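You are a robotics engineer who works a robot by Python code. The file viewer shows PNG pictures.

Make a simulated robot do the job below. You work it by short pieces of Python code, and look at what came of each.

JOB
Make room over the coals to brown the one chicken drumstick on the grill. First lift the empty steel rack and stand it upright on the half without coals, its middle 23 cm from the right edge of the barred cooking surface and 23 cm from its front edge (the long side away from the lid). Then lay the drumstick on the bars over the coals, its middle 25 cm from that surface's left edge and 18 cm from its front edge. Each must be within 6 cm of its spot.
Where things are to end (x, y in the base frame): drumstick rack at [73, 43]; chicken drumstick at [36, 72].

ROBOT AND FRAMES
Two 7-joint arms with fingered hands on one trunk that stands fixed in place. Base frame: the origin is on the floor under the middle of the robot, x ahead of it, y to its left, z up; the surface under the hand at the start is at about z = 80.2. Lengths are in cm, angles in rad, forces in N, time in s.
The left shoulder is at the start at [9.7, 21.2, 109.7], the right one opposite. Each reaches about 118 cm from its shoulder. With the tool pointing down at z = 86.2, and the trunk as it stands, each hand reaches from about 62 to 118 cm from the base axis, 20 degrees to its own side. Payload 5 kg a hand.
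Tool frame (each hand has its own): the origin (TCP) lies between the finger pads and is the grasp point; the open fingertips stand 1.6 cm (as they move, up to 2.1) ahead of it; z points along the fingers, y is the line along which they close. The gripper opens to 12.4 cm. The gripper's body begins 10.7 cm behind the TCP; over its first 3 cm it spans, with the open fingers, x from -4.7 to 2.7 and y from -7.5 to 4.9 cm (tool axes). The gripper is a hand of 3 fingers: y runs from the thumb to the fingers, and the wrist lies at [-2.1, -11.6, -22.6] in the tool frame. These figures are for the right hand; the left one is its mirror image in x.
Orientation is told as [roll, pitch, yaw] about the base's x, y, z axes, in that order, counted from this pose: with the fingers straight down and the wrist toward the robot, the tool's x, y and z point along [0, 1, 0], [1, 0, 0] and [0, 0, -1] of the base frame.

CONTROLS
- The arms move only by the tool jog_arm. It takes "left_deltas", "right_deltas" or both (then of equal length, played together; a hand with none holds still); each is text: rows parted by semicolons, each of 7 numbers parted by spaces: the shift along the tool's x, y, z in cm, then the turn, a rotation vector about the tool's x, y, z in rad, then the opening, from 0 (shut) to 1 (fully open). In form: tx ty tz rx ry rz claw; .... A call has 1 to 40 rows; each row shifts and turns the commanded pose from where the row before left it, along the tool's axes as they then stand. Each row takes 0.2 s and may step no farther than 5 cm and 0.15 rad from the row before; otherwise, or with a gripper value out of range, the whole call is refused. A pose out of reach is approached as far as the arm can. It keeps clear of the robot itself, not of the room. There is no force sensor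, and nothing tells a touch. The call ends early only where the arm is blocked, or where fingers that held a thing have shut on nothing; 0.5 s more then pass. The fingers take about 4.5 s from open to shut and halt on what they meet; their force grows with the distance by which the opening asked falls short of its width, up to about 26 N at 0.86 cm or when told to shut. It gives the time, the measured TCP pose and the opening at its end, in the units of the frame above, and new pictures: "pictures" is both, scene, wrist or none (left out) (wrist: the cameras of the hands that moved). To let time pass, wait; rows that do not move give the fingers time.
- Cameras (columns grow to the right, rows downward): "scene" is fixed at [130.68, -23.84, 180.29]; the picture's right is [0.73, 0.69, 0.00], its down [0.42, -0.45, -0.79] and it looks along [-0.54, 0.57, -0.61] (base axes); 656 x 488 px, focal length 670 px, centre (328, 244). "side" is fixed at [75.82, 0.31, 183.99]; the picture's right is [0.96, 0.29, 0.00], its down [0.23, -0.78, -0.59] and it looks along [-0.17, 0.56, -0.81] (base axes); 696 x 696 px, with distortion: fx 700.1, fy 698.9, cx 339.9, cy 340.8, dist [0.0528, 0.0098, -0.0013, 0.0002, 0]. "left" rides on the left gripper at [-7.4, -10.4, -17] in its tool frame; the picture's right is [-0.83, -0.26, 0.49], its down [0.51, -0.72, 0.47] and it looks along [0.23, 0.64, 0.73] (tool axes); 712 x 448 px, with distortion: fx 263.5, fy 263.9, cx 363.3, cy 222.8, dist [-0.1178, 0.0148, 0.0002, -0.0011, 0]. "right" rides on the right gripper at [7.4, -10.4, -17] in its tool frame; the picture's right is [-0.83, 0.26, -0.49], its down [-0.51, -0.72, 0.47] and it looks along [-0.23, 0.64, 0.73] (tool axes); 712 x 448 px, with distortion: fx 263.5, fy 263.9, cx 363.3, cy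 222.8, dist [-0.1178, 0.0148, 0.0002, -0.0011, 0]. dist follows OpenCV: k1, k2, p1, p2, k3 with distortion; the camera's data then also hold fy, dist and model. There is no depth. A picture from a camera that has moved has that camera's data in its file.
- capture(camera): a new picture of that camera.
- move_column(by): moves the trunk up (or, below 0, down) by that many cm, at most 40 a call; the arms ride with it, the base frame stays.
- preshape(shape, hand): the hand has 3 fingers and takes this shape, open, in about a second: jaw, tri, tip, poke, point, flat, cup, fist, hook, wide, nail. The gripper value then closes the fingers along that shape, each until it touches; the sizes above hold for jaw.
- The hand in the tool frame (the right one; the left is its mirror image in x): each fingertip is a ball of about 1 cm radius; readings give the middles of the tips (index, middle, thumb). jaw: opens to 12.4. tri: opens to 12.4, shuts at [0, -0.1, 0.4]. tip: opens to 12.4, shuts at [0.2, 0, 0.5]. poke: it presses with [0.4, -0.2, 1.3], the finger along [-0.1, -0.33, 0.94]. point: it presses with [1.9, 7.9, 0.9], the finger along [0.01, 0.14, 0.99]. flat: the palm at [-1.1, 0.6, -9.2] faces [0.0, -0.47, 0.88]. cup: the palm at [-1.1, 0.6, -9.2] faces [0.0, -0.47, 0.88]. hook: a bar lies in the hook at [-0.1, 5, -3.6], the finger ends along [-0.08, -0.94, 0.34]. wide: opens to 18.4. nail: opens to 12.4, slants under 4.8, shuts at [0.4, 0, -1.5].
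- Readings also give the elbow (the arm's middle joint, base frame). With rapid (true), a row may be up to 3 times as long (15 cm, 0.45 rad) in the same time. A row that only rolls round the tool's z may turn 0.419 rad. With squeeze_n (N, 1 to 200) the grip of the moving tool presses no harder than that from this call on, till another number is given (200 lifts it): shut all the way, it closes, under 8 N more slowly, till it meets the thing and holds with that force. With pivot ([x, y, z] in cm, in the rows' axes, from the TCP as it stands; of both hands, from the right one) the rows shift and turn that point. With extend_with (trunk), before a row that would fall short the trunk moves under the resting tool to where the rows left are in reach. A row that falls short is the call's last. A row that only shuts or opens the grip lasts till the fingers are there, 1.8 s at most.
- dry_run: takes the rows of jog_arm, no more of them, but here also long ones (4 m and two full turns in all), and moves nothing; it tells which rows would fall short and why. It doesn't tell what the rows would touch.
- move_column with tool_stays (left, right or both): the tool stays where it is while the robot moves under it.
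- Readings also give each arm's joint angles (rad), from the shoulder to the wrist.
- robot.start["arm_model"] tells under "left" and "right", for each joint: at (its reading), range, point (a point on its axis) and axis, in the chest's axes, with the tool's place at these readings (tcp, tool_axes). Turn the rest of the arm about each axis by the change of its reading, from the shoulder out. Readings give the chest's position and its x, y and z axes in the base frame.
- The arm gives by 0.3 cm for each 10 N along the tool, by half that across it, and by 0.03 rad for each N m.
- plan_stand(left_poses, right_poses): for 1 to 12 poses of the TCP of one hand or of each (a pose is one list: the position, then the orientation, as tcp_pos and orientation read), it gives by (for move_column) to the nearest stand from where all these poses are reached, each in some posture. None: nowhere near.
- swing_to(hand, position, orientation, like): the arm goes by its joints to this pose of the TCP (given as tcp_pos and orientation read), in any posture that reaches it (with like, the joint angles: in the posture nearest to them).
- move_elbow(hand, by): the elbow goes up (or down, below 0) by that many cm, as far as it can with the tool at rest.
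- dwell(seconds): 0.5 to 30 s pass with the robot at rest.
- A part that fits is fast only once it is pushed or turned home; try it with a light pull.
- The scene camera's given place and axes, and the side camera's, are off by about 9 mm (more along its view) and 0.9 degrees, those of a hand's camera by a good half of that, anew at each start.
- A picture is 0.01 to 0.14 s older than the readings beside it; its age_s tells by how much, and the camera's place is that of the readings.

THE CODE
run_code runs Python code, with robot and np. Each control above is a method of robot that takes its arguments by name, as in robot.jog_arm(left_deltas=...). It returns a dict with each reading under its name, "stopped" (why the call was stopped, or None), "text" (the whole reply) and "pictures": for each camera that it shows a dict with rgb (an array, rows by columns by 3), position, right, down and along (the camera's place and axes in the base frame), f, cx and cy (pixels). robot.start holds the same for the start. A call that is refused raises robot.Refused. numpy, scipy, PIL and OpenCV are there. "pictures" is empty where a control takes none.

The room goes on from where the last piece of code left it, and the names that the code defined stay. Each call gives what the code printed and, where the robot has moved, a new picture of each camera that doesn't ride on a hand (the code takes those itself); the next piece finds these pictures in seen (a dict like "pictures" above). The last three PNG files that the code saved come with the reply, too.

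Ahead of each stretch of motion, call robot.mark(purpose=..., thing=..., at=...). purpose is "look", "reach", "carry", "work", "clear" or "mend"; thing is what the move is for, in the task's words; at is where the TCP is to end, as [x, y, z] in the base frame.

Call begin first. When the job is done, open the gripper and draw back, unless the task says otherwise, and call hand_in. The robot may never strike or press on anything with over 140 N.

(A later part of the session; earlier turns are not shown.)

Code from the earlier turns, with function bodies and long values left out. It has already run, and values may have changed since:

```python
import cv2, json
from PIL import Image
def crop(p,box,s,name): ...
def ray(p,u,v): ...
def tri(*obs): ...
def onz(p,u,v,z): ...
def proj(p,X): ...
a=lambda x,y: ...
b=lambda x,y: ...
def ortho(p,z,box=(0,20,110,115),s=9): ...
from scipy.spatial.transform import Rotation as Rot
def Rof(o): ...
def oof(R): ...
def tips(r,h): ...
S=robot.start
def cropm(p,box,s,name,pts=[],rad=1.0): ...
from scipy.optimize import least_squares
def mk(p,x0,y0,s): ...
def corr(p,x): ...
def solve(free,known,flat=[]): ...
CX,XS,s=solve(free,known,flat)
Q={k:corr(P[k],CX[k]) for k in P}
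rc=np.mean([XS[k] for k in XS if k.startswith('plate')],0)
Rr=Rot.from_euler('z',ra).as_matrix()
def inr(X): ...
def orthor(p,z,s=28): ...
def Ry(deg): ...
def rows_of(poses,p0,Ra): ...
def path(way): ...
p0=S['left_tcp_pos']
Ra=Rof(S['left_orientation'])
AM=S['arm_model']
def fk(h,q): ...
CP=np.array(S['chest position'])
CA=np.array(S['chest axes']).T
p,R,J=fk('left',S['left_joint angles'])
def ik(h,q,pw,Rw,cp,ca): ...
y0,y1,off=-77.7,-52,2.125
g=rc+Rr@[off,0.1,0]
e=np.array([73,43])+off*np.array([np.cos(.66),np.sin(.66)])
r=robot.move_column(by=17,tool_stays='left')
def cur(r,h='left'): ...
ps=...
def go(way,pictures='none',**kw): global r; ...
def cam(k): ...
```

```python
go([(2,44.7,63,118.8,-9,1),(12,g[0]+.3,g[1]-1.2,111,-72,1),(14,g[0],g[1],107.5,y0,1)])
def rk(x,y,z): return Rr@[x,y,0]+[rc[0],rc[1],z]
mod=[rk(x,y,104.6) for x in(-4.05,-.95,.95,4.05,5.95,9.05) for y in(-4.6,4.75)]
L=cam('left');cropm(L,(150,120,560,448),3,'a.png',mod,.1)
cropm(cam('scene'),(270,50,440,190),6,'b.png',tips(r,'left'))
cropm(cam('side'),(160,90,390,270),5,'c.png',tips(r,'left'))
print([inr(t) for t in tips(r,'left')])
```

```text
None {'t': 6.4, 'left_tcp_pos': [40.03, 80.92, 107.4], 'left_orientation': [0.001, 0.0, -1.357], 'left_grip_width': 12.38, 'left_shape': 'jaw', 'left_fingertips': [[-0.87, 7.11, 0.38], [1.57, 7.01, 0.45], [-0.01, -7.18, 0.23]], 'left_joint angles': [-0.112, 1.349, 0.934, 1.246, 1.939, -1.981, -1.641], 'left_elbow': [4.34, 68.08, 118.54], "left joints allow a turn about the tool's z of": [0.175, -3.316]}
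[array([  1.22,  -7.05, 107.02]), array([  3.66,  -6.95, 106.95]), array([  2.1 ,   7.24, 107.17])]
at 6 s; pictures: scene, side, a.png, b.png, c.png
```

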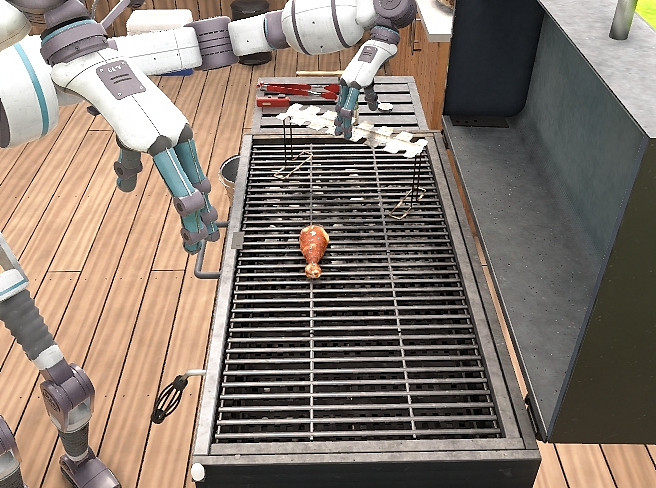

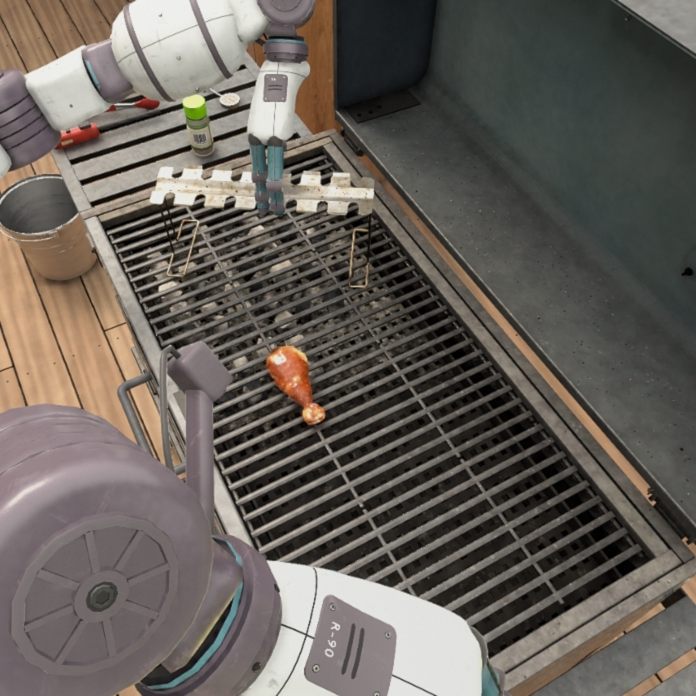

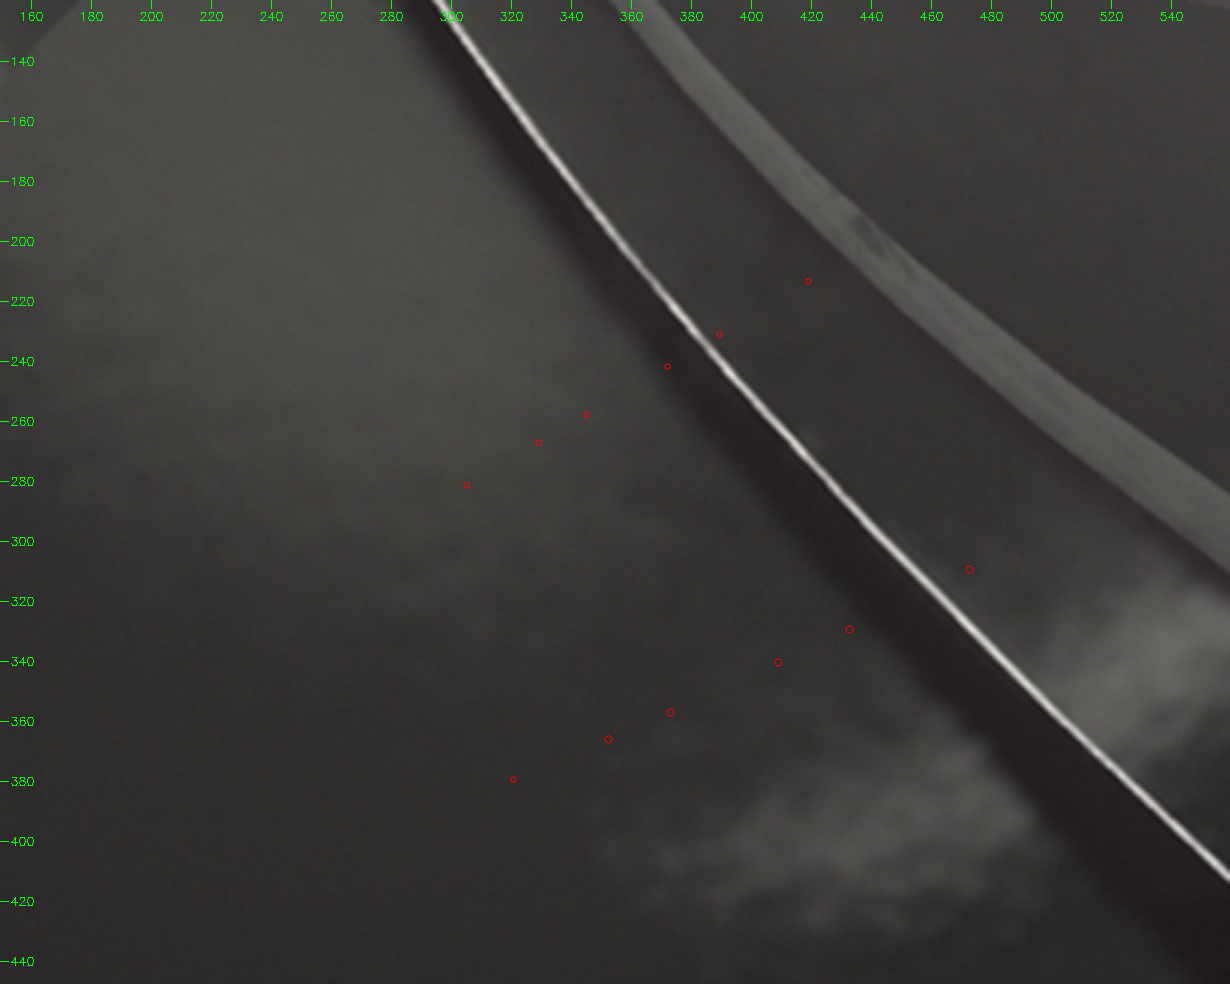

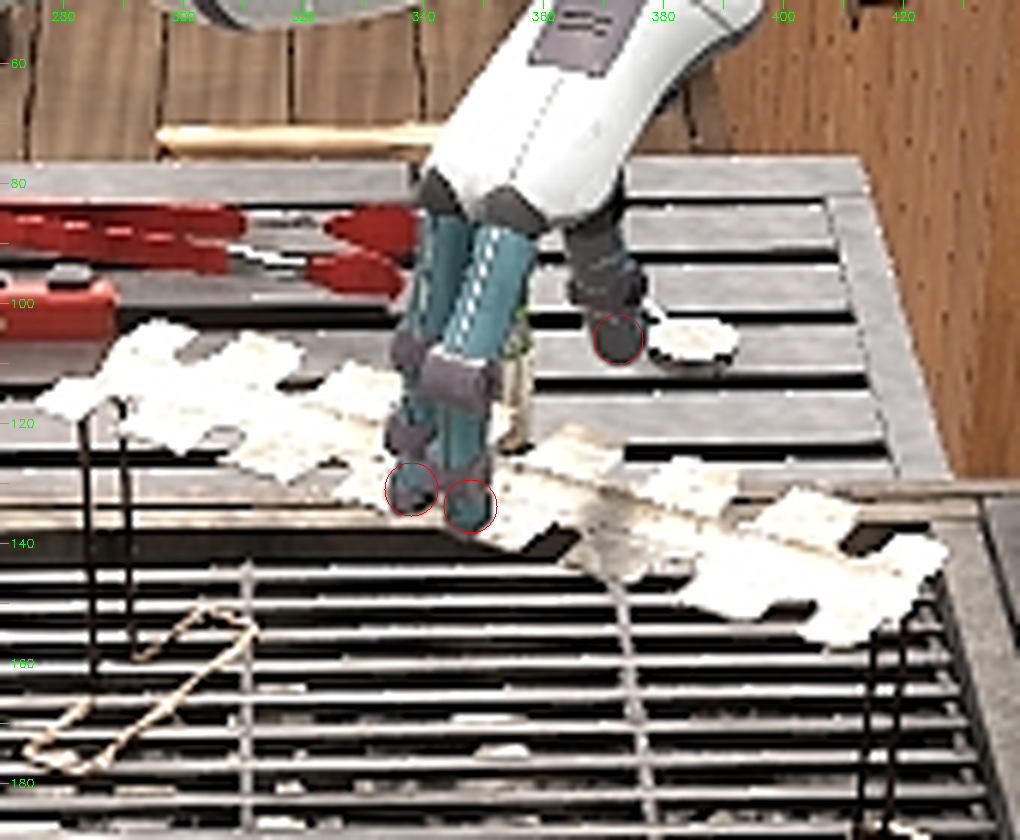

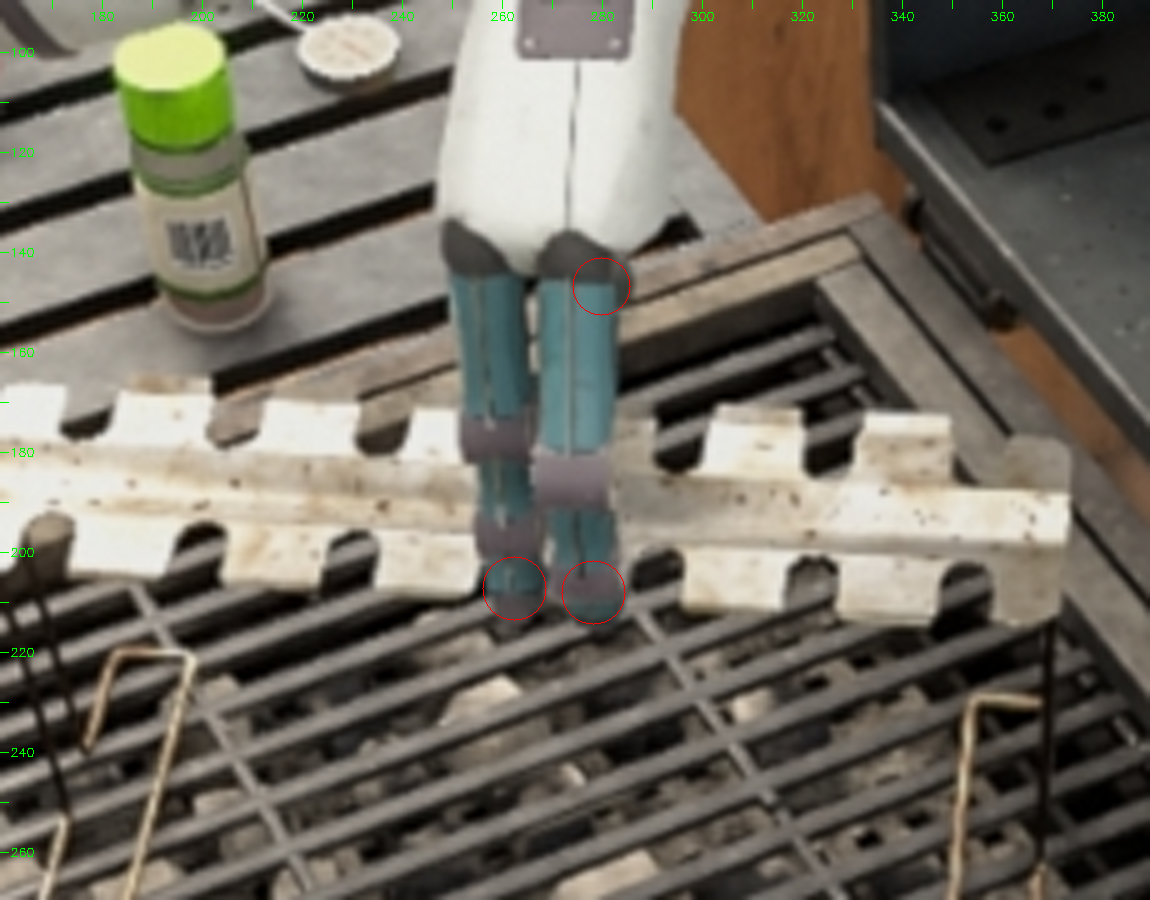

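```python
go([(2,g[0],g[1],104.8,y0,1),(4,g[0],g[1],103.8,y0,.92),(5,g[0],g[1],103.8,y0,0.0)])
cropm(cam('scene'),(270,50,440,230),5,'b.png',tips(r,'left'))
cropm(cam('side'),(140,90,390,300),5,'c.png',tips(r,'left'))
Image.fromarray(cam('left')['rgb']).save('a.png')
print([inr(t) for t in tips(r,'left')])
```

```text
None {'t': 10.2, 'left_tcp_pos': [40.08, 80.9, 103.92], 'left_orientation': [-0.002, 0.002, -1.356], 'left_grip_width': 9.3, 'left_shape': 'jaw', 'left_fingertips': [[-0.82, 5.14, 0.5], [1.5, 4.69, 0.47], [0.04, -5.59, 0.58]], 'left_joint angles': [-0.113, 1.325, 0.883, 1.251, 1.925, -1.937, -1.676], 'left_elbow': [3.87, 68.09, 117.65], "left joints allow a turn about the tool's z of": [0.349, -3.491]}
[array([  1.32,  -5.11, 103.41]), array([  3.64,  -4.66, 103.44]), array([  2.18,   5.62, 103.35])]
at 10 s; pictures: scene, side, b.png, c.png, a.png
```

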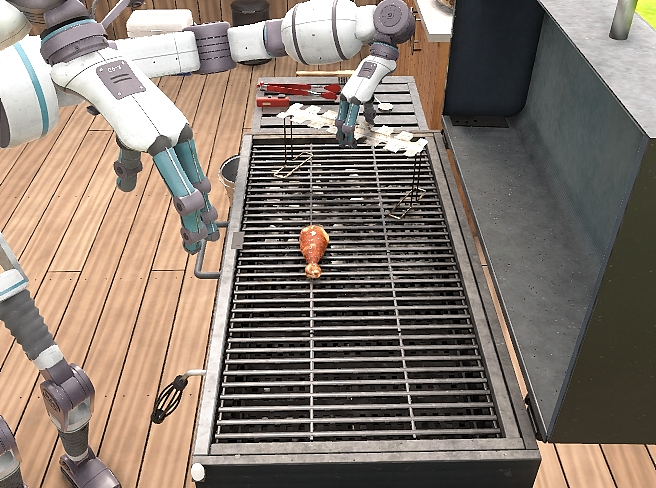

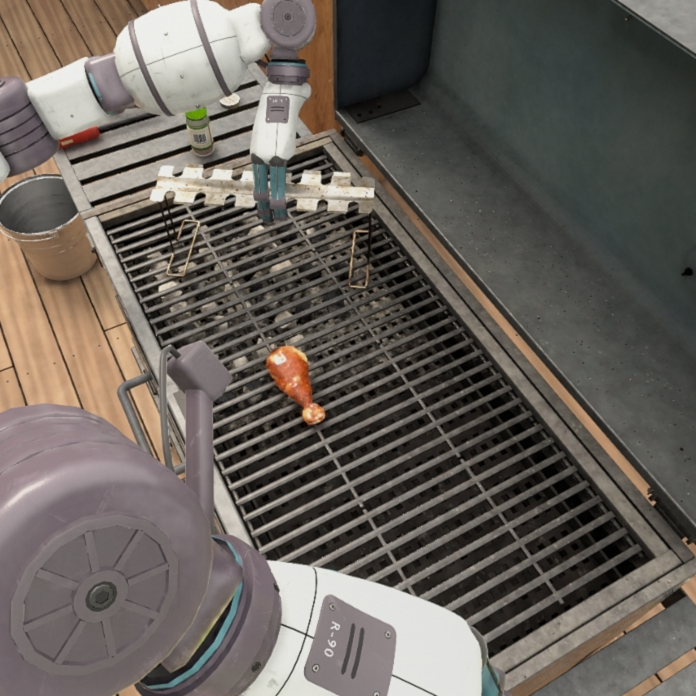

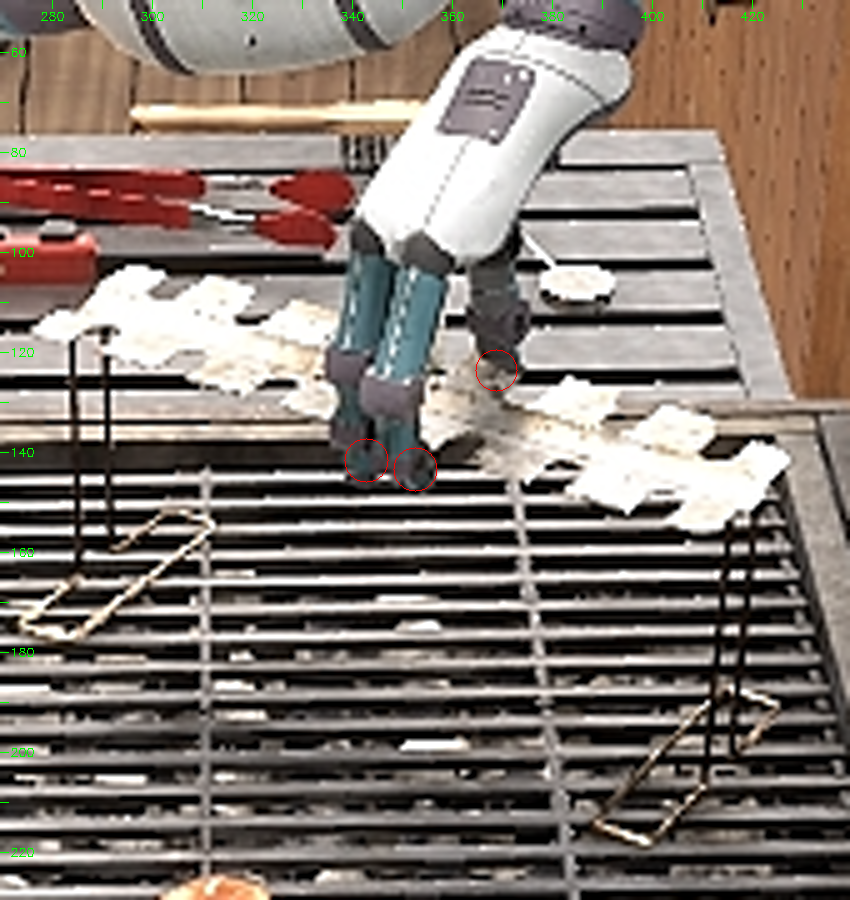

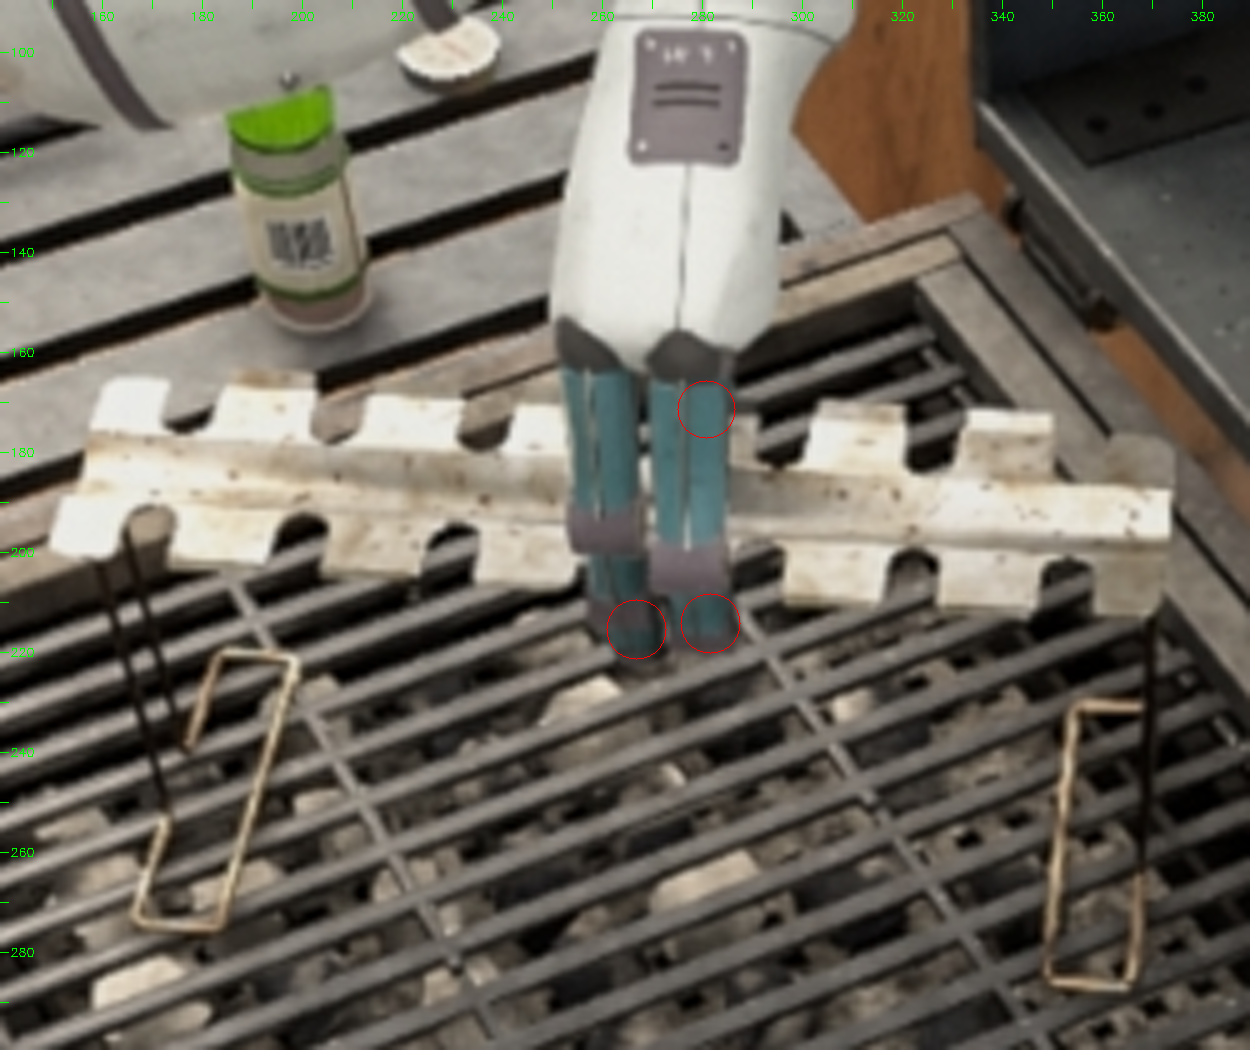

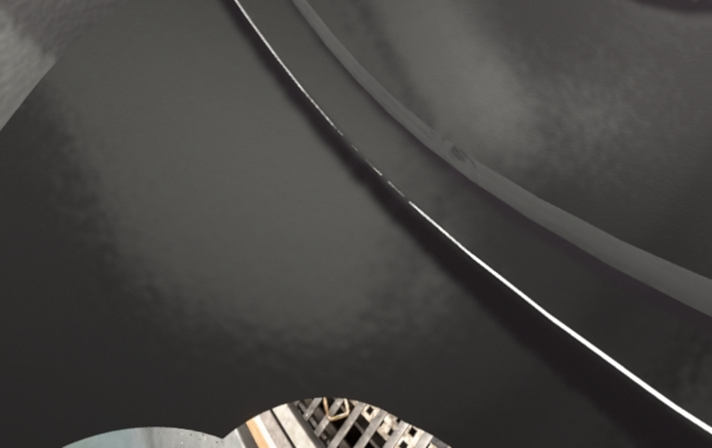

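```python
robot.mark(purpose='carry',thing='drumstick rack',at=[float(e[0]),float(e[1]),103.8])
pg,Rg=cur(r)
rackpts={k:Rg.T@(XS[k]-pg) for k in XS if k.startswith(('foot','plate'))}
def rackw():
    p,R=cur(r);return [p+R@v for v in rackpts.values()]
go([(2,g[0],g[1],105.5,y0,0),(4,g[0]+.3,g[1]-.3,109,y0,0),(6,g[0]+1.5,g[1]-1.7,112,y0+1,0)])
cropm(cam('scene'),(260,30,450,230),5,'b.png',rackw(),.3)
cropm(cam('side'),(130,90,410,300),4,'c.png',rackw(),.3)
```

```text
None {'t': 12.4, 'left_tcp_pos': [41.3, 79.67, 112.14], 'left_orientation': [0.007, -0.001, -1.342], 'left_grip_width': 8.98, 'left_shape': 'jaw', 'left_fingertips': [[-0.84, 5.13, 0.51], [1.41, 4.13, 0.37], [0.04, -5.59, 0.58]], 'left_joint angles': [-0.096, 1.382, 0.983, 1.272, 1.969, -2.004, -1.548], 'left_elbow': [5.4, 68.94, 120.19], "left joints allow a turn about the tool's z of": [0.175, -3.142]}
at 12 s; pictures: scene, side, b.png, c.png
```

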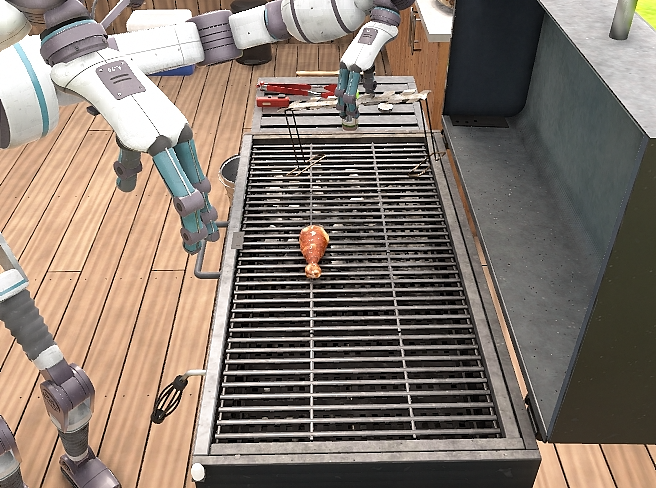

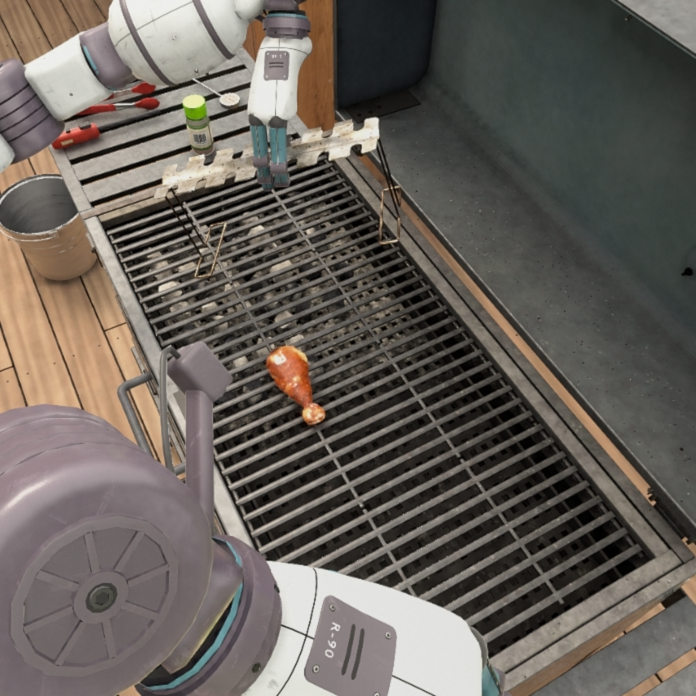

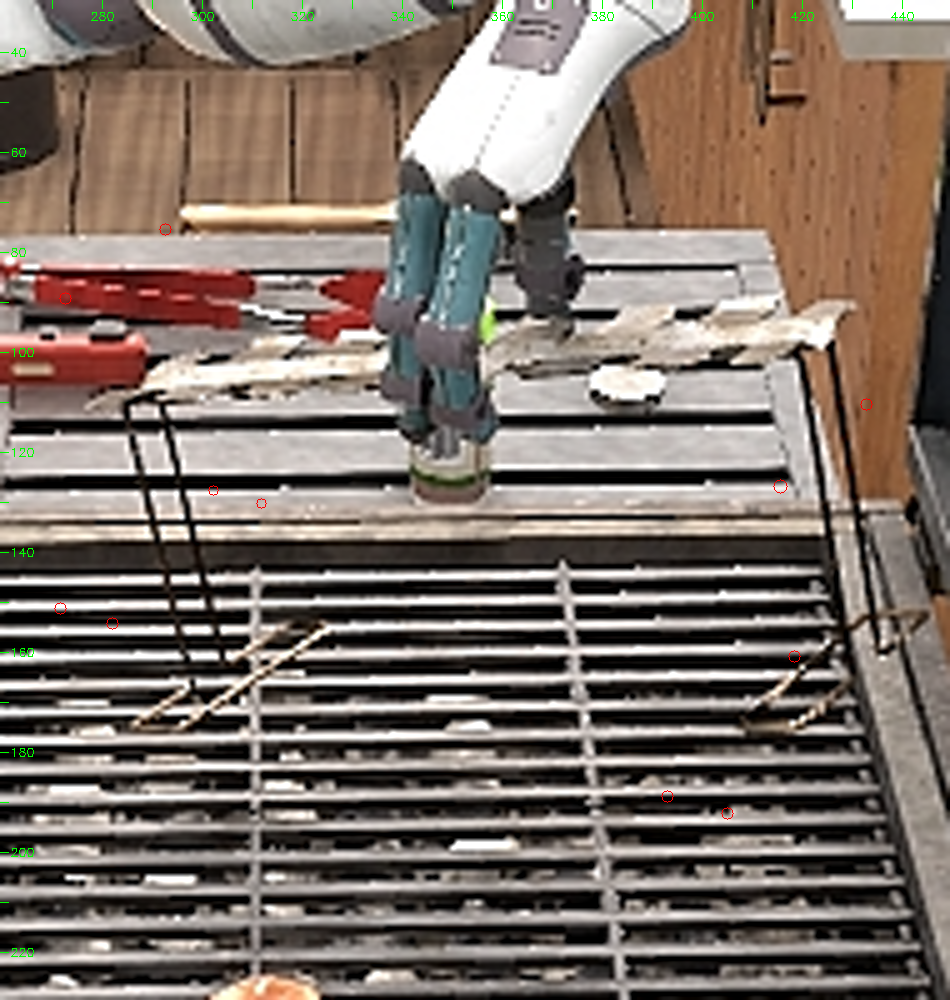

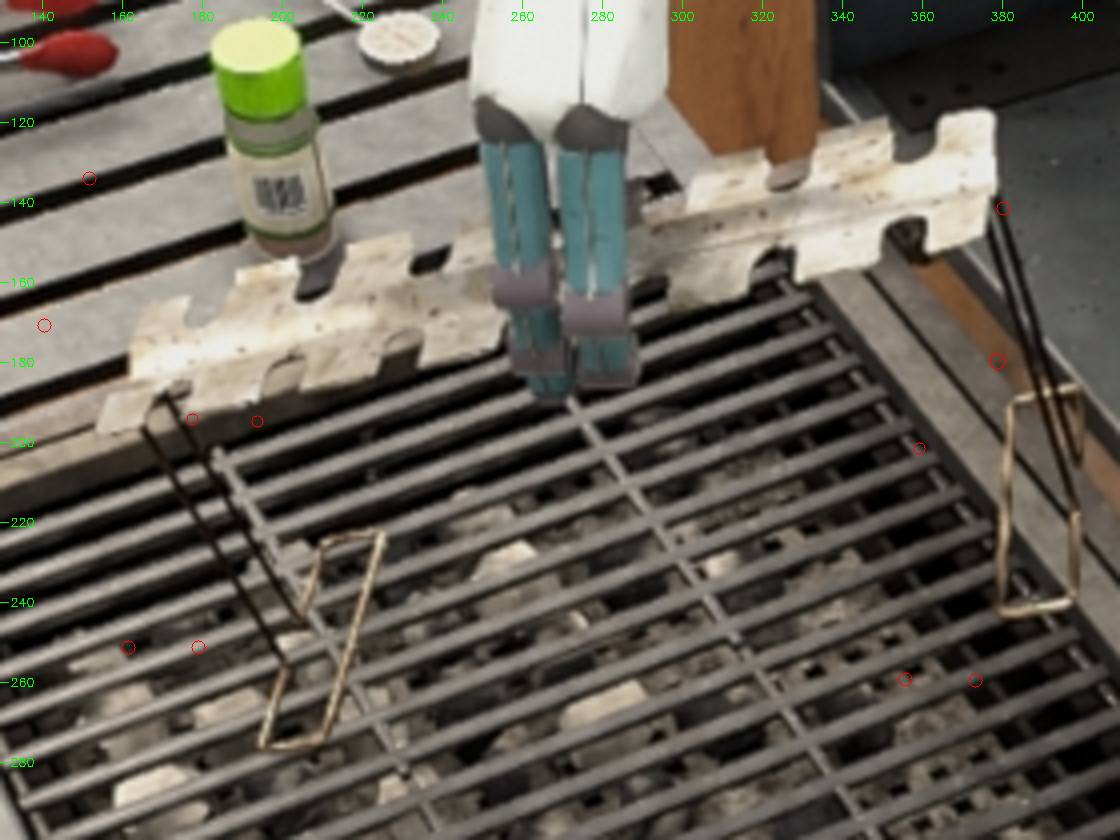

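```python
A=mk(Q['scene'],260,30,5);B=mk(Q['side'],130,90,4)
ob={'footL near out':(A(132,725),B(261,746)),'footL near in':(A(183,727),B(323,742)),'footL far in':(A(329,625),B(383,532)),
'footR near in':(A(744,722),B(1001,613)),'footR near out':(A(795,724),B(1076,600)),'plate L near':(A(83,411),B(96,433)),'plate R far':(A(857,302),B(995,110))}
W=[];M=[]
for k,o in ob.items():
    X,er=tri(*o);print(k,X,er,XS[k].round(1));W.append(X);M.append(XS[k])
W=np.array(W);M=np.array(M)
Rk,rs=Rot.align_vectors(W-W.mean(0),M-M.mean(0));print(np.degrees(Rr.T@Rk.as_rotvec()),rs)
print([inr(Rk.inv().apply(t-W.mean(0))+M.mean(0)) for t in tips(r,'left')])
```

```text
footL near out [29.18 68.08 93.17] [0.05, 0.05] [22.2 70.1 89. ]
footL near in [32.03 68.58 94.01] [0.09, 0.09] [25.  70.9 89. ]
footL far in [29.08 81.73 92.81] [0.05, 0.05] [22.1 84.2 89.1]
footR near in [ 59.34  75.55 103.15] [0.13, 0.13] [53.9 77.1 89. ]
footR near out [ 62.17  75.51 104.5 ] [0.09, 0.09] [56.7 77.8 89. ]
plate L near [ 23.34  71.12 106.55] [0.07, 0.07] [ 21.4  72.3 104. ]
plate R far [ 55.32  86.74 117.36] [0.08, 0.08] [ 54.6  88.7 104. ]
[ -5.89923742 -18.4494793   -0.39336459] 1.1374036420359412
[array([  1.06,  -4.59, 102.64]), array([  3.24,  -3.53, 102.19]), array([  1.84,   6.11, 103.44])]
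at 12 s; pictures: none, as the robot has not moved
```

```python
# rack model, frame: middle on the bars
ZB=88.85
RM={'footL near out':(-17.65,-6.87,.15),'footL near in':(-14.75,-6.8,.15),'footL far in':(-14.75,6.85,.15),'footL far out':(-17.7,6.87,.15),'footR near in':(14.8,-6.87,.15),'footR near out':(17.7,-6.8,.15),'footR far in':(14.7,6.85,.15),'footR far out':(17.65,6.87,.15),
'plate L near':(-17.95,-4.55,15.2),'plate L far':(-18.1,4.2,15.2),'plate R near':(18,-4.6,15.2),'plate R far':(17.95,4.3,15.2)}
RM={k:np.array(v) for k,v in RM.items()}
def fitrack(ob,R_,t_):
    def f(x): 
        R=Rot.from_rotvec(x[3:]).as_matrix()@R_
        return np.concatenate([proj(p,R@RM[k]+t_+x[:3])[0]-[u,v] for k,o in ob.items() for p,u,v in o])
    s=least_squares(f,np.zeros(6),loss='soft_l1');print('rms',np.sqrt((s.fun**2).mean()))
    return Rot.from_rotvec(s.x[3:]).as_matrix()@R_,t_+s.x[:3]
Rn,tn=fitrack(ob,Rr,np.array([40,80,97.]));print(np.degrees(Rot.from_matrix(Rn).as_euler('xyz')),tn)
p,R=cur(r);Rin=R.T@Rn;tin=R.T@(tn-p)
print([(Rn.T@(t-tn)).round(2) for t in tips(r,'left')])
low=min(RM,key=lambda k:(Rn@RM[k])[2]);print(low,Rn@RM[low]+tn)
Rf=Rot.from_euler('z',np.radians(38)).as_matrix();tf=np.array([73,43,ZB])
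Rtf=Rf@Rin.T;ptf=tf-Rtf@tin;print(ptf,np.degrees(oof(Rtf)))
piv=Rf@RM[low]+tf;lt=Rin@RM[low]+tin
ya=-52.;pa=piv+[0,0,1.5]-Ry(ya)@lt;print(pa)
way=[(3,43.3,77.5,113.3,-75,0),(8,51.5,68,116.3,-68,0),(14,63,54,116.8,-58,0),(18,pa[0]-1.8,pa[1]+2.8,115.8,-53,0),(22,*pa,ya,0)]
ps=path([(0,*p,np.degrees(r['left_orientation'][2]),0)]+way)
dr=np.array([[47.5,58.5,91],[49.5,56.5,91],[52,54,90.8],[56.2,50,90.3]]);drr=np.array([2.3,2.6,2,1.7])
def wire(pp,RR):
    o=[]
    for a_,b_ in [('footL near out','footL far out'),('footL near in','footL far in'),('footR near out','footR far out')]:
        o+= [pp+RR@(Rin@(RM[a_]*s+RM[b_]*(1-s))+tin) for s in np.linspace(0,1,8)]
    return np.array(o)
for pp,RR,_ in ps:
    w=wire(pp,RR);print(pp.round(1),w[:,2].min().round(1),(np.linalg.norm(w[:,None]-dr,axis=2)-drr).min().round(1),((w[:,0]+w[:,1])*.7071).max().round(1))
print(robot.dry_run(left_deltas=rows_of(ps+[(ptf,Rtf,0),(ptf+[0,0,7],Rtf,0)],p,R))['text'])
```

```text
rms 0.7040774893850023
[ -6.23650509 -17.50890418  14.16955269] [44.21398208 78.69437192 97.67128401]
[array([ 0.84, -5.  , 13.91]), array([ 3.05, -3.98, 13.48]), array([ 1.85,  5.69, 14.68])]
footL far out [26.34602609 81.24363374 91.77664129]
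[ 74.44582098  44.21329831 103.52052804] [-17.21367961   5.86188545 -52.99933661]
[ 69.17441286  42.45445632 110.75847473]
[ 41.7  79.2 112.5] 92.2 15.9 105.0
[ 42.4  78.4 112.9] 92.6 14.9 105.0
[ 43.3  77.5 113.3] 93.0 13.6 105.0
[ 44.5  76.2 113.9] 93.6 12.0 105.0
[ 46.   74.4 114.6] 94.4 10.0 104.9
[ 47.8  72.4 115.4] 95.1 8.1 104.8
[ 49.7  70.2 116. ] 95.7 6.8 104.7
[ 51.5  68.  116.3] 96.0 6.1 104.6
[ 53.4  65.8 116.4] 96.2 5.5 104.4
[ 55.4  63.5 116.6] 96.3 4.9 104.3
[ 57.5  61.1 116.7] 96.4 4.4 104.1
[ 59.6  58.7 116.7] 96.5 4.1 103.9
[ 61.4  56.3 116.8] 96.5 4.1 103.5
[ 63.   54.  116.8] 96.5 5.0 102.9
[ 64.3  51.6 116.7] 96.5 6.0 102.1
[ 65.6  49.  116.5] 96.3 6.5 101.1
[ 66.6  46.8 116.2] 95.9 7.3 100.2
[ 67.4  45.3 115.8] 95.5 8.2 99.7
[ 68.   44.2 115.1] 94.9 8.7 99.3
[ 68.5  43.3 114. ] 93.7 9.0 99.1
[ 68.9  42.7 112.5] 92.2 9.1 98.9
[ 69.2  42.5 110.8] 90.5 9.1 98.9
every row is in reach
left fingertips at the last pose, as now bent (base frame): [[77.1, 39.6, 109.6], [78.2, 41.8, 109.1], [71.2, 48.6, 110.4]]
at 12 s; pictures: scene, side
```

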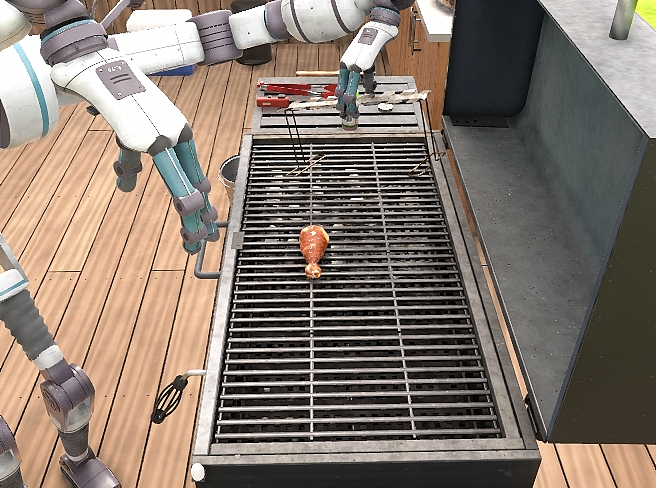

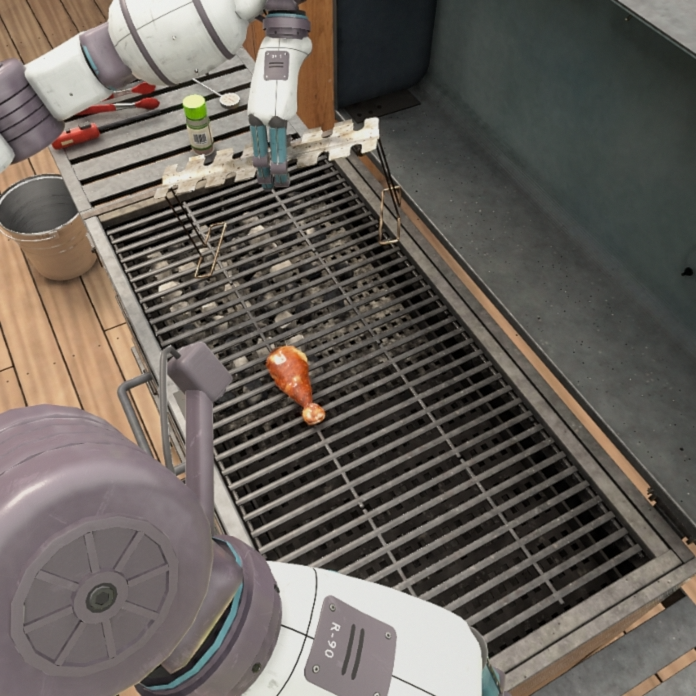

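```python
robot.mark(purpose='carry',thing='drumstick rack',at=[float(x) for x in ptf])
way=[(2,41.9,79,112.6,-76.4,0),(4,43.3,77.5,113.4,-75,0),(10,51.5,68,116.5,-68,0),(17,63,54,117,-58,0),(21,pa[0]-1.8,pa[1]+2.8,115.8,-53,0),(26,*pa,ya,0)]
go(way)
def rackw():
    p,R=cur(r);return [p+R@(Rin@v+tin) for v in RM.values()]
cropm(cam('scene'),(220,170,500,380),4,'b.png',rackw(),.3)
cropm(cam('side'),(220,290,580,600),3,'c.png',rackw(),.3)
L=cam('left');cropm(L,(0,0,712,448),2,'a.png',rackw(),.3)
```

```text
None {'t': 18.1, 'left_tcp_pos': [69.46, 42.42, 110.42], 'left_orientation': [-0.004, 0.002, -0.903], 'left_grip_width': 8.97, 'left_shape': 'jaw', 'left_fingertips': [[-0.84, 5.13, 0.51], [1.56, 4.12, 0.38], [-0.1, -5.57, 0.47]], 'left_joint angles': [-0.361, 1.916, 0.747, 1.707, 2.196, -0.925, -0.693], 'left_elbow': [21.71, 65.44, 137.66], "left joints allow a turn about the tool's z of": [2.443, -3.491]}
at 18 s; pictures: scene, side, b.png, c.png, a.png
```

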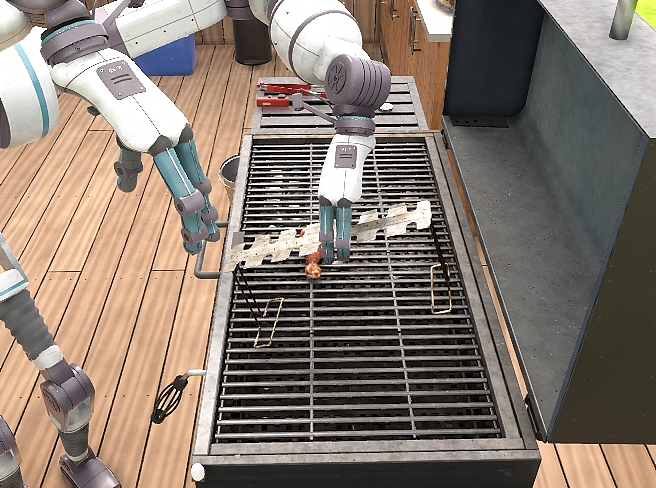

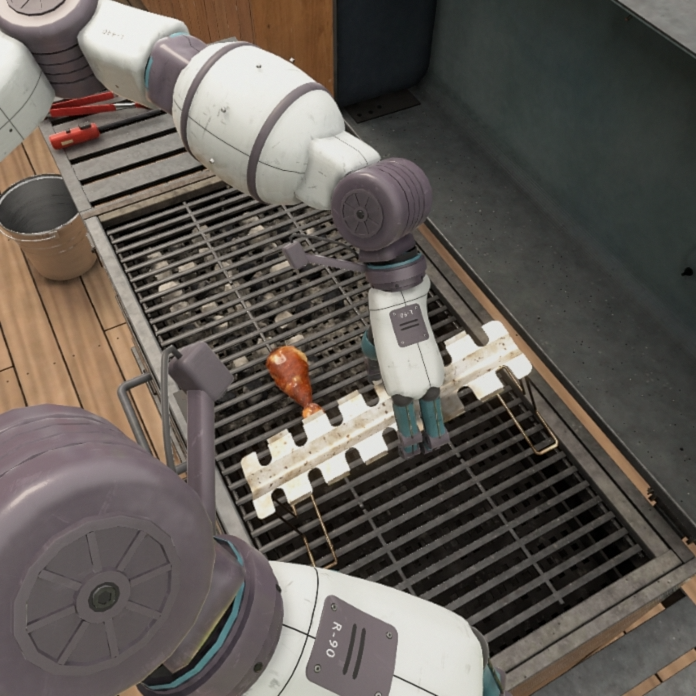

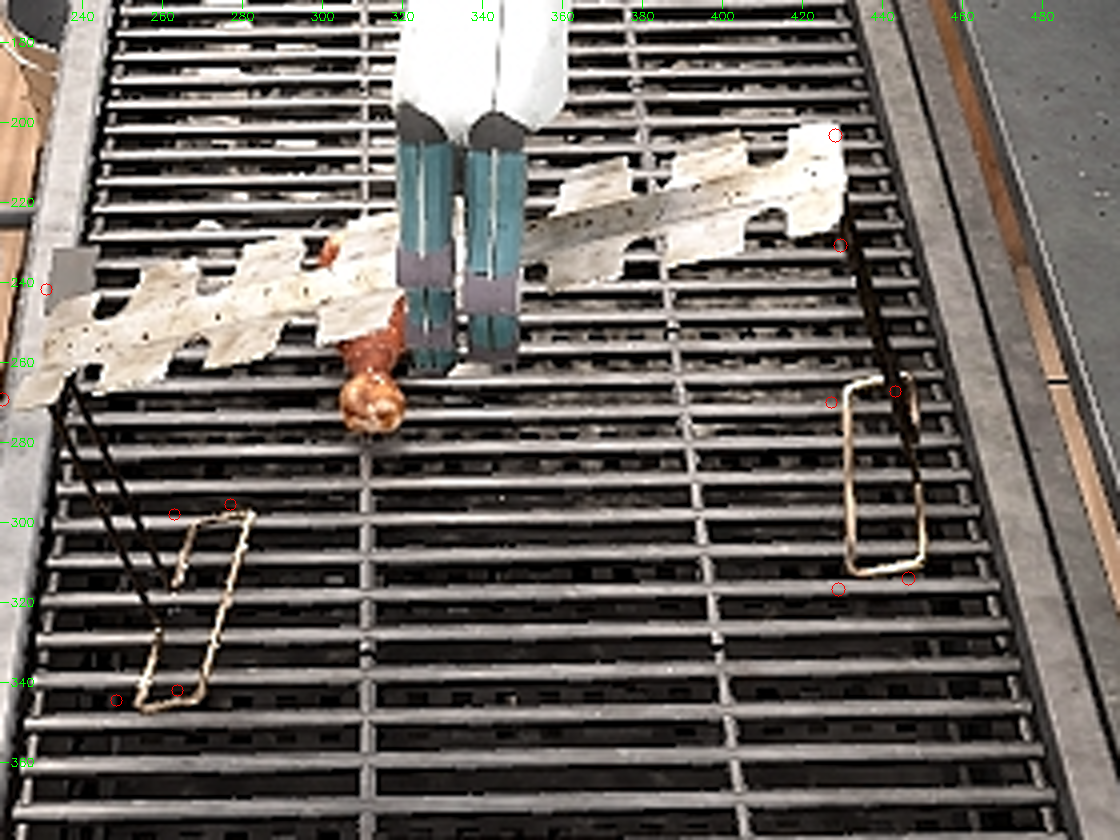

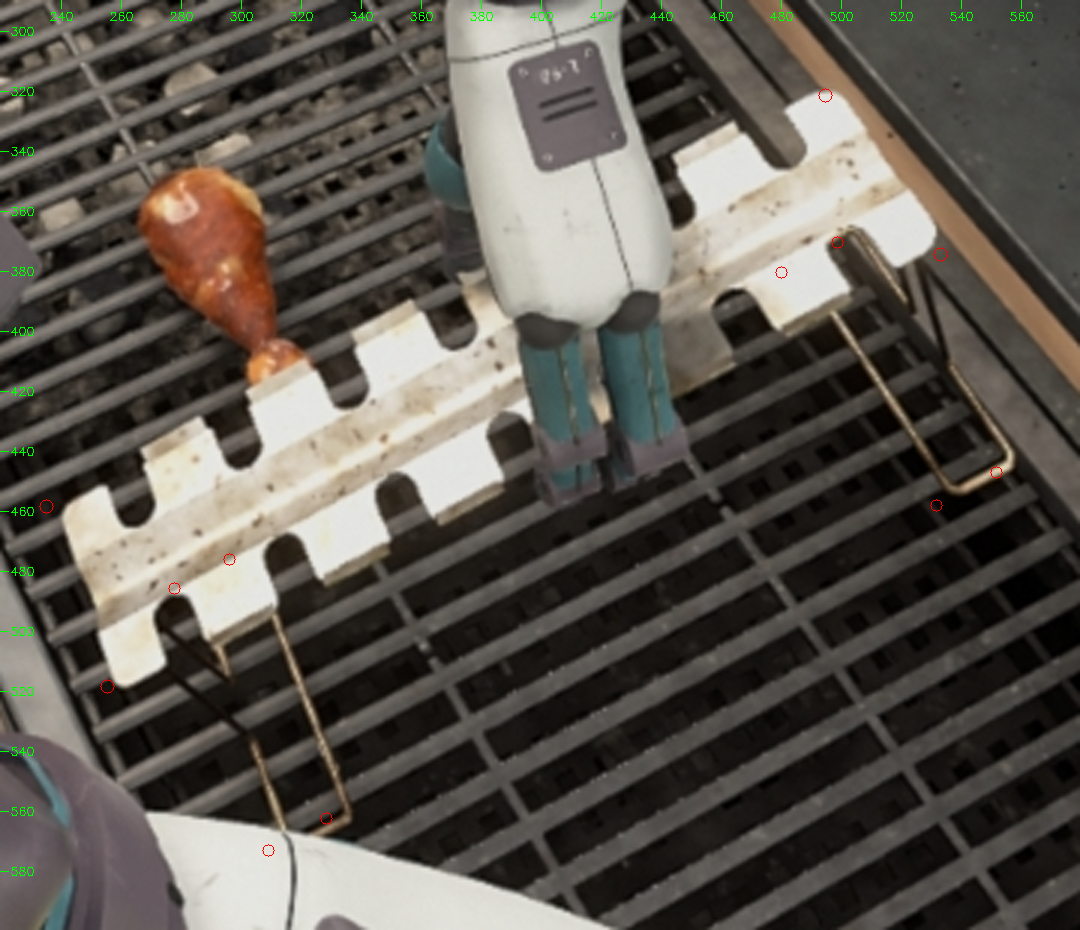

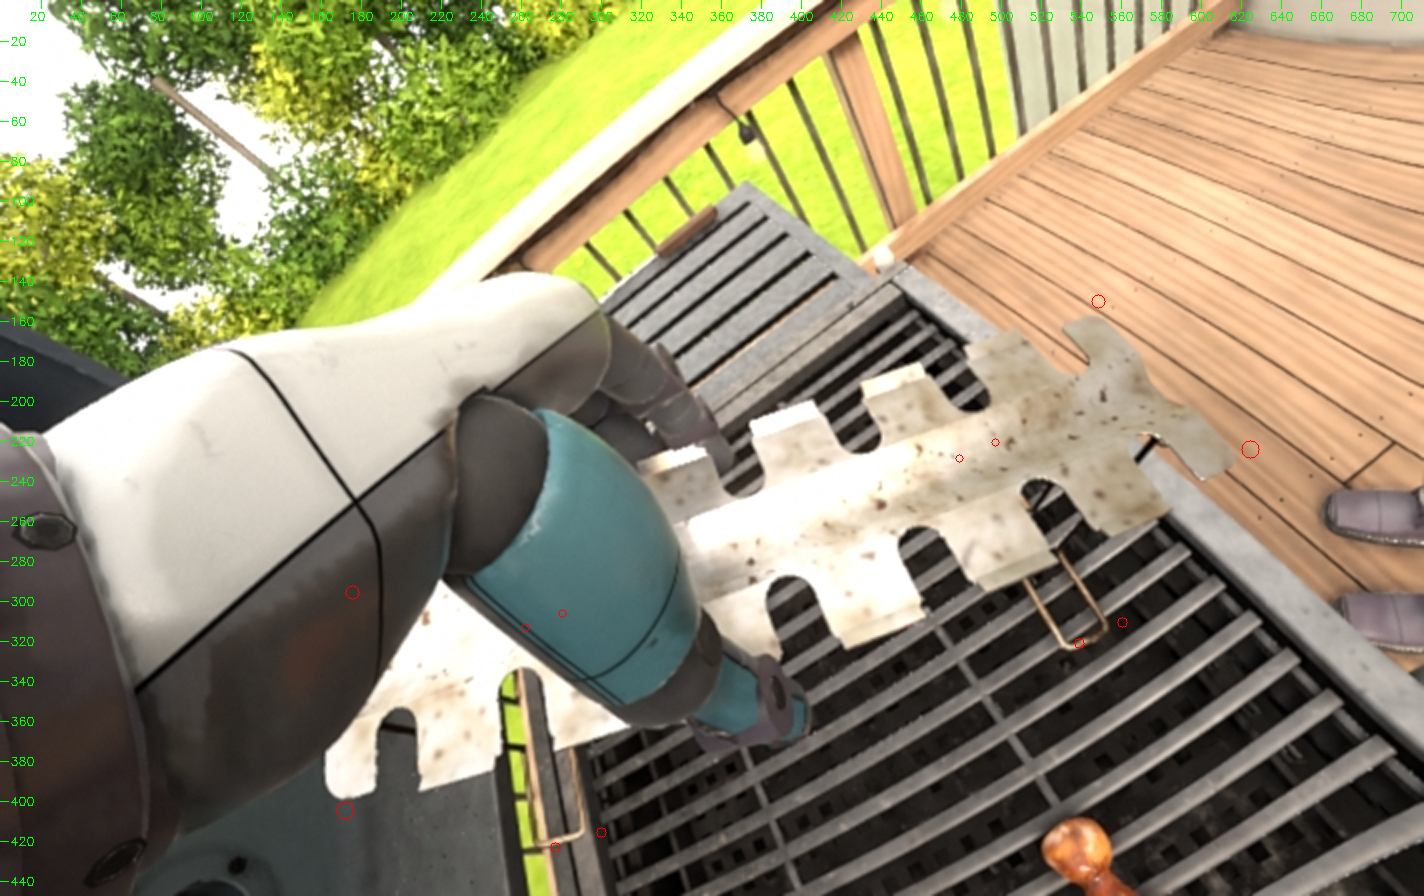

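```python
A=mk(Q['scene'],220,170,4);B=mk(Q['side'],220,290,3);C=mk(L,0,0,2)
ob={'footL near out':(A(139,712),),'footL near in':(A(201,700),B(350,819)),'footL far in':(A(251,513),C(1068,652)),'footL far out':(A(194,523),C(1109,629)),
'footR near in':(A(851,575),B(956,493)),'footR near out':(A(923,563),B(1014,463)),'footR far in':(A(847,387),C(582,837)),'footR far out':(A(912,374),C(538,847))}
for k,o in ob.items():
    if len(o)>1: print(k,tri(*o))
p,R=cur(r)
Rn,tn=fitrack(ob,R@Rin,p+R@tin);print(np.degrees(Rot.from_matrix(Rn).as_euler('xyz')),tn)
Rin=R.T@Rn;tin=R.T@(tn-p)
print([(Rn.T@(t-tn)).round(2) for t in tips(r,'left')])
for k in RM: print(k,(Rn@RM[k]+tn).round(2))
yr=Rot.from_matrix(Rn).as_euler('xyz')[2]
Rf=Rot.from_euler('z',yr-.015).as_matrix()
piv0=Rn@RM[low]+tn;piv=np.array([*piv0[:2],ZB+.15]);print('middle',piv-Rf@RM[low])
```

```text
footL near in (array([66.48, 28.82, 92.17]), [0.07, 0.07])
footL far in (array([57.88, 39.76, 90.57]), [0.09, 0.09])
footL far out (array([55.78, 37.87, 89.82]), [0.09, 0.09])
footR near in (array([ 87.96,  46.3 , 102.26]), [0.07, 0.07])
footR near out (array([ 90.04,  48.14, 102.98]), [0.04, 0.04])
footR far in (array([ 79.53,  57.4 , 100.63]), [0.01, 0.01])
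footR far out (array([ 81.7 ,  59.05, 101.54]), [0.13, 0.13])
rms 0.7519761089562763
[ -5.18223553 -19.39466973  39.34034096] [72.99311036 43.1102762  96.19906563]
[array([ 0.68, -4.68, 13.92]), array([ 3.  , -3.66, 13.33]), array([ 1.58,  5.98, 14.63])]
footL near out [64.25 27.11 91.06]
footL near in [66.32 28.9  92.02]
footL far in [58.02 39.68 90.86]
footL far out [55.86 37.93 89.88]
footR near in [ 87.92  46.52 101.84]
footR near out [ 89.99  48.31 102.8 ]
footR far in [ 79.5   57.29 100.64]
footR far out [ 81.64  59.07 101.62]
plate L near [ 57.91  26.66 104.9 ]
plate L far [ 52.48  33.48 104.11]
plate R near [ 84.16  48.12 116.85]
plate R far [ 78.71  55.11 116.07]
middle [73.98670446 43.56362158 88.85      ]
at 18 s; pictures: none, as the robot has not moved
```

```python
eu=Rot.from_matrix(Rn).as_euler('xyz')
piv=np.array([piv0[0]-.8,piv0[1]-.5,ZB+.1])
N=12;ps=[]
sm=lambda x:(lambda t:t*t*(3-2*t))(np.clip(x,0,1))
for i in range(1,N+1):
    Rk_=Rot.from_euler('xyz',[eu[0]*(1-sm(i/5)),eu[1]*(1-sm(i/N)),eu[2]]).as_matrix()
    pv=piv0+(piv-piv0)*np.array([sm(i/2.5),sm(i/2.5),sm(i/4)])
    tk=pv-Rk_@RM[low];Rt=Rk_@Rin.T;ps.append((tk-Rt@tin,Rt,0))
def run(ps,**kw):
    global r
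    rows=rows_of(ps,*cur(r));d=robot.dry_run(left_deltas=rows)['text']
    if 'every row' not in d: print(d);return
    r=robot.jog_arm(left_deltas=rows,**kw);go.g=ps[-1][2]
    print(r['stopped'],{k:v for k,v in r.items() if k.startswith('left') or k=='t'})
robot.mark(purpose='carry',thing='drumstick rack',at=[float(x) for x in ps[-1][0]]);print(ps[-1][0],oof(ps[-1][1]))
run(ps)
cropm(cam('scene'),(220,170,500,380),4,'b.png',rackw(),.3)
cropm(cam('side'),(220,290,580,600),3,'c.png',rackw(),.3)
L=cam('left');cropm(L,(0,0,712,448),2,'a.png',rackw(),.3)
```

```text
[ 74.19117523  44.73637206 103.36159074] [-0.34411154  0.08606823 -0.90266445]
None {'t': 20.9, 'left_tcp_pos': [74.31, 44.7, 103.46], 'left_orientation': [-0.341, 0.086, -0.906], 'left_grip_width': 8.92, 'left_shape': 'jaw', 'left_fingertips': [[-0.83, 5.13, 0.56], [1.56, 4.12, 0.38], [-0.02, -5.42, 0.48]], 'left_joint angles': [-0.702, 2.129, 0.834, 1.267, 2.571, -1.159, -0.883], 'left_elbow': [32.79, 60.25, 135.69], "left joints allow a turn about the tool's z of": [1.222, -3.142]}
at 21 s; pictures: scene, side, b.png, c.png, a.png
```

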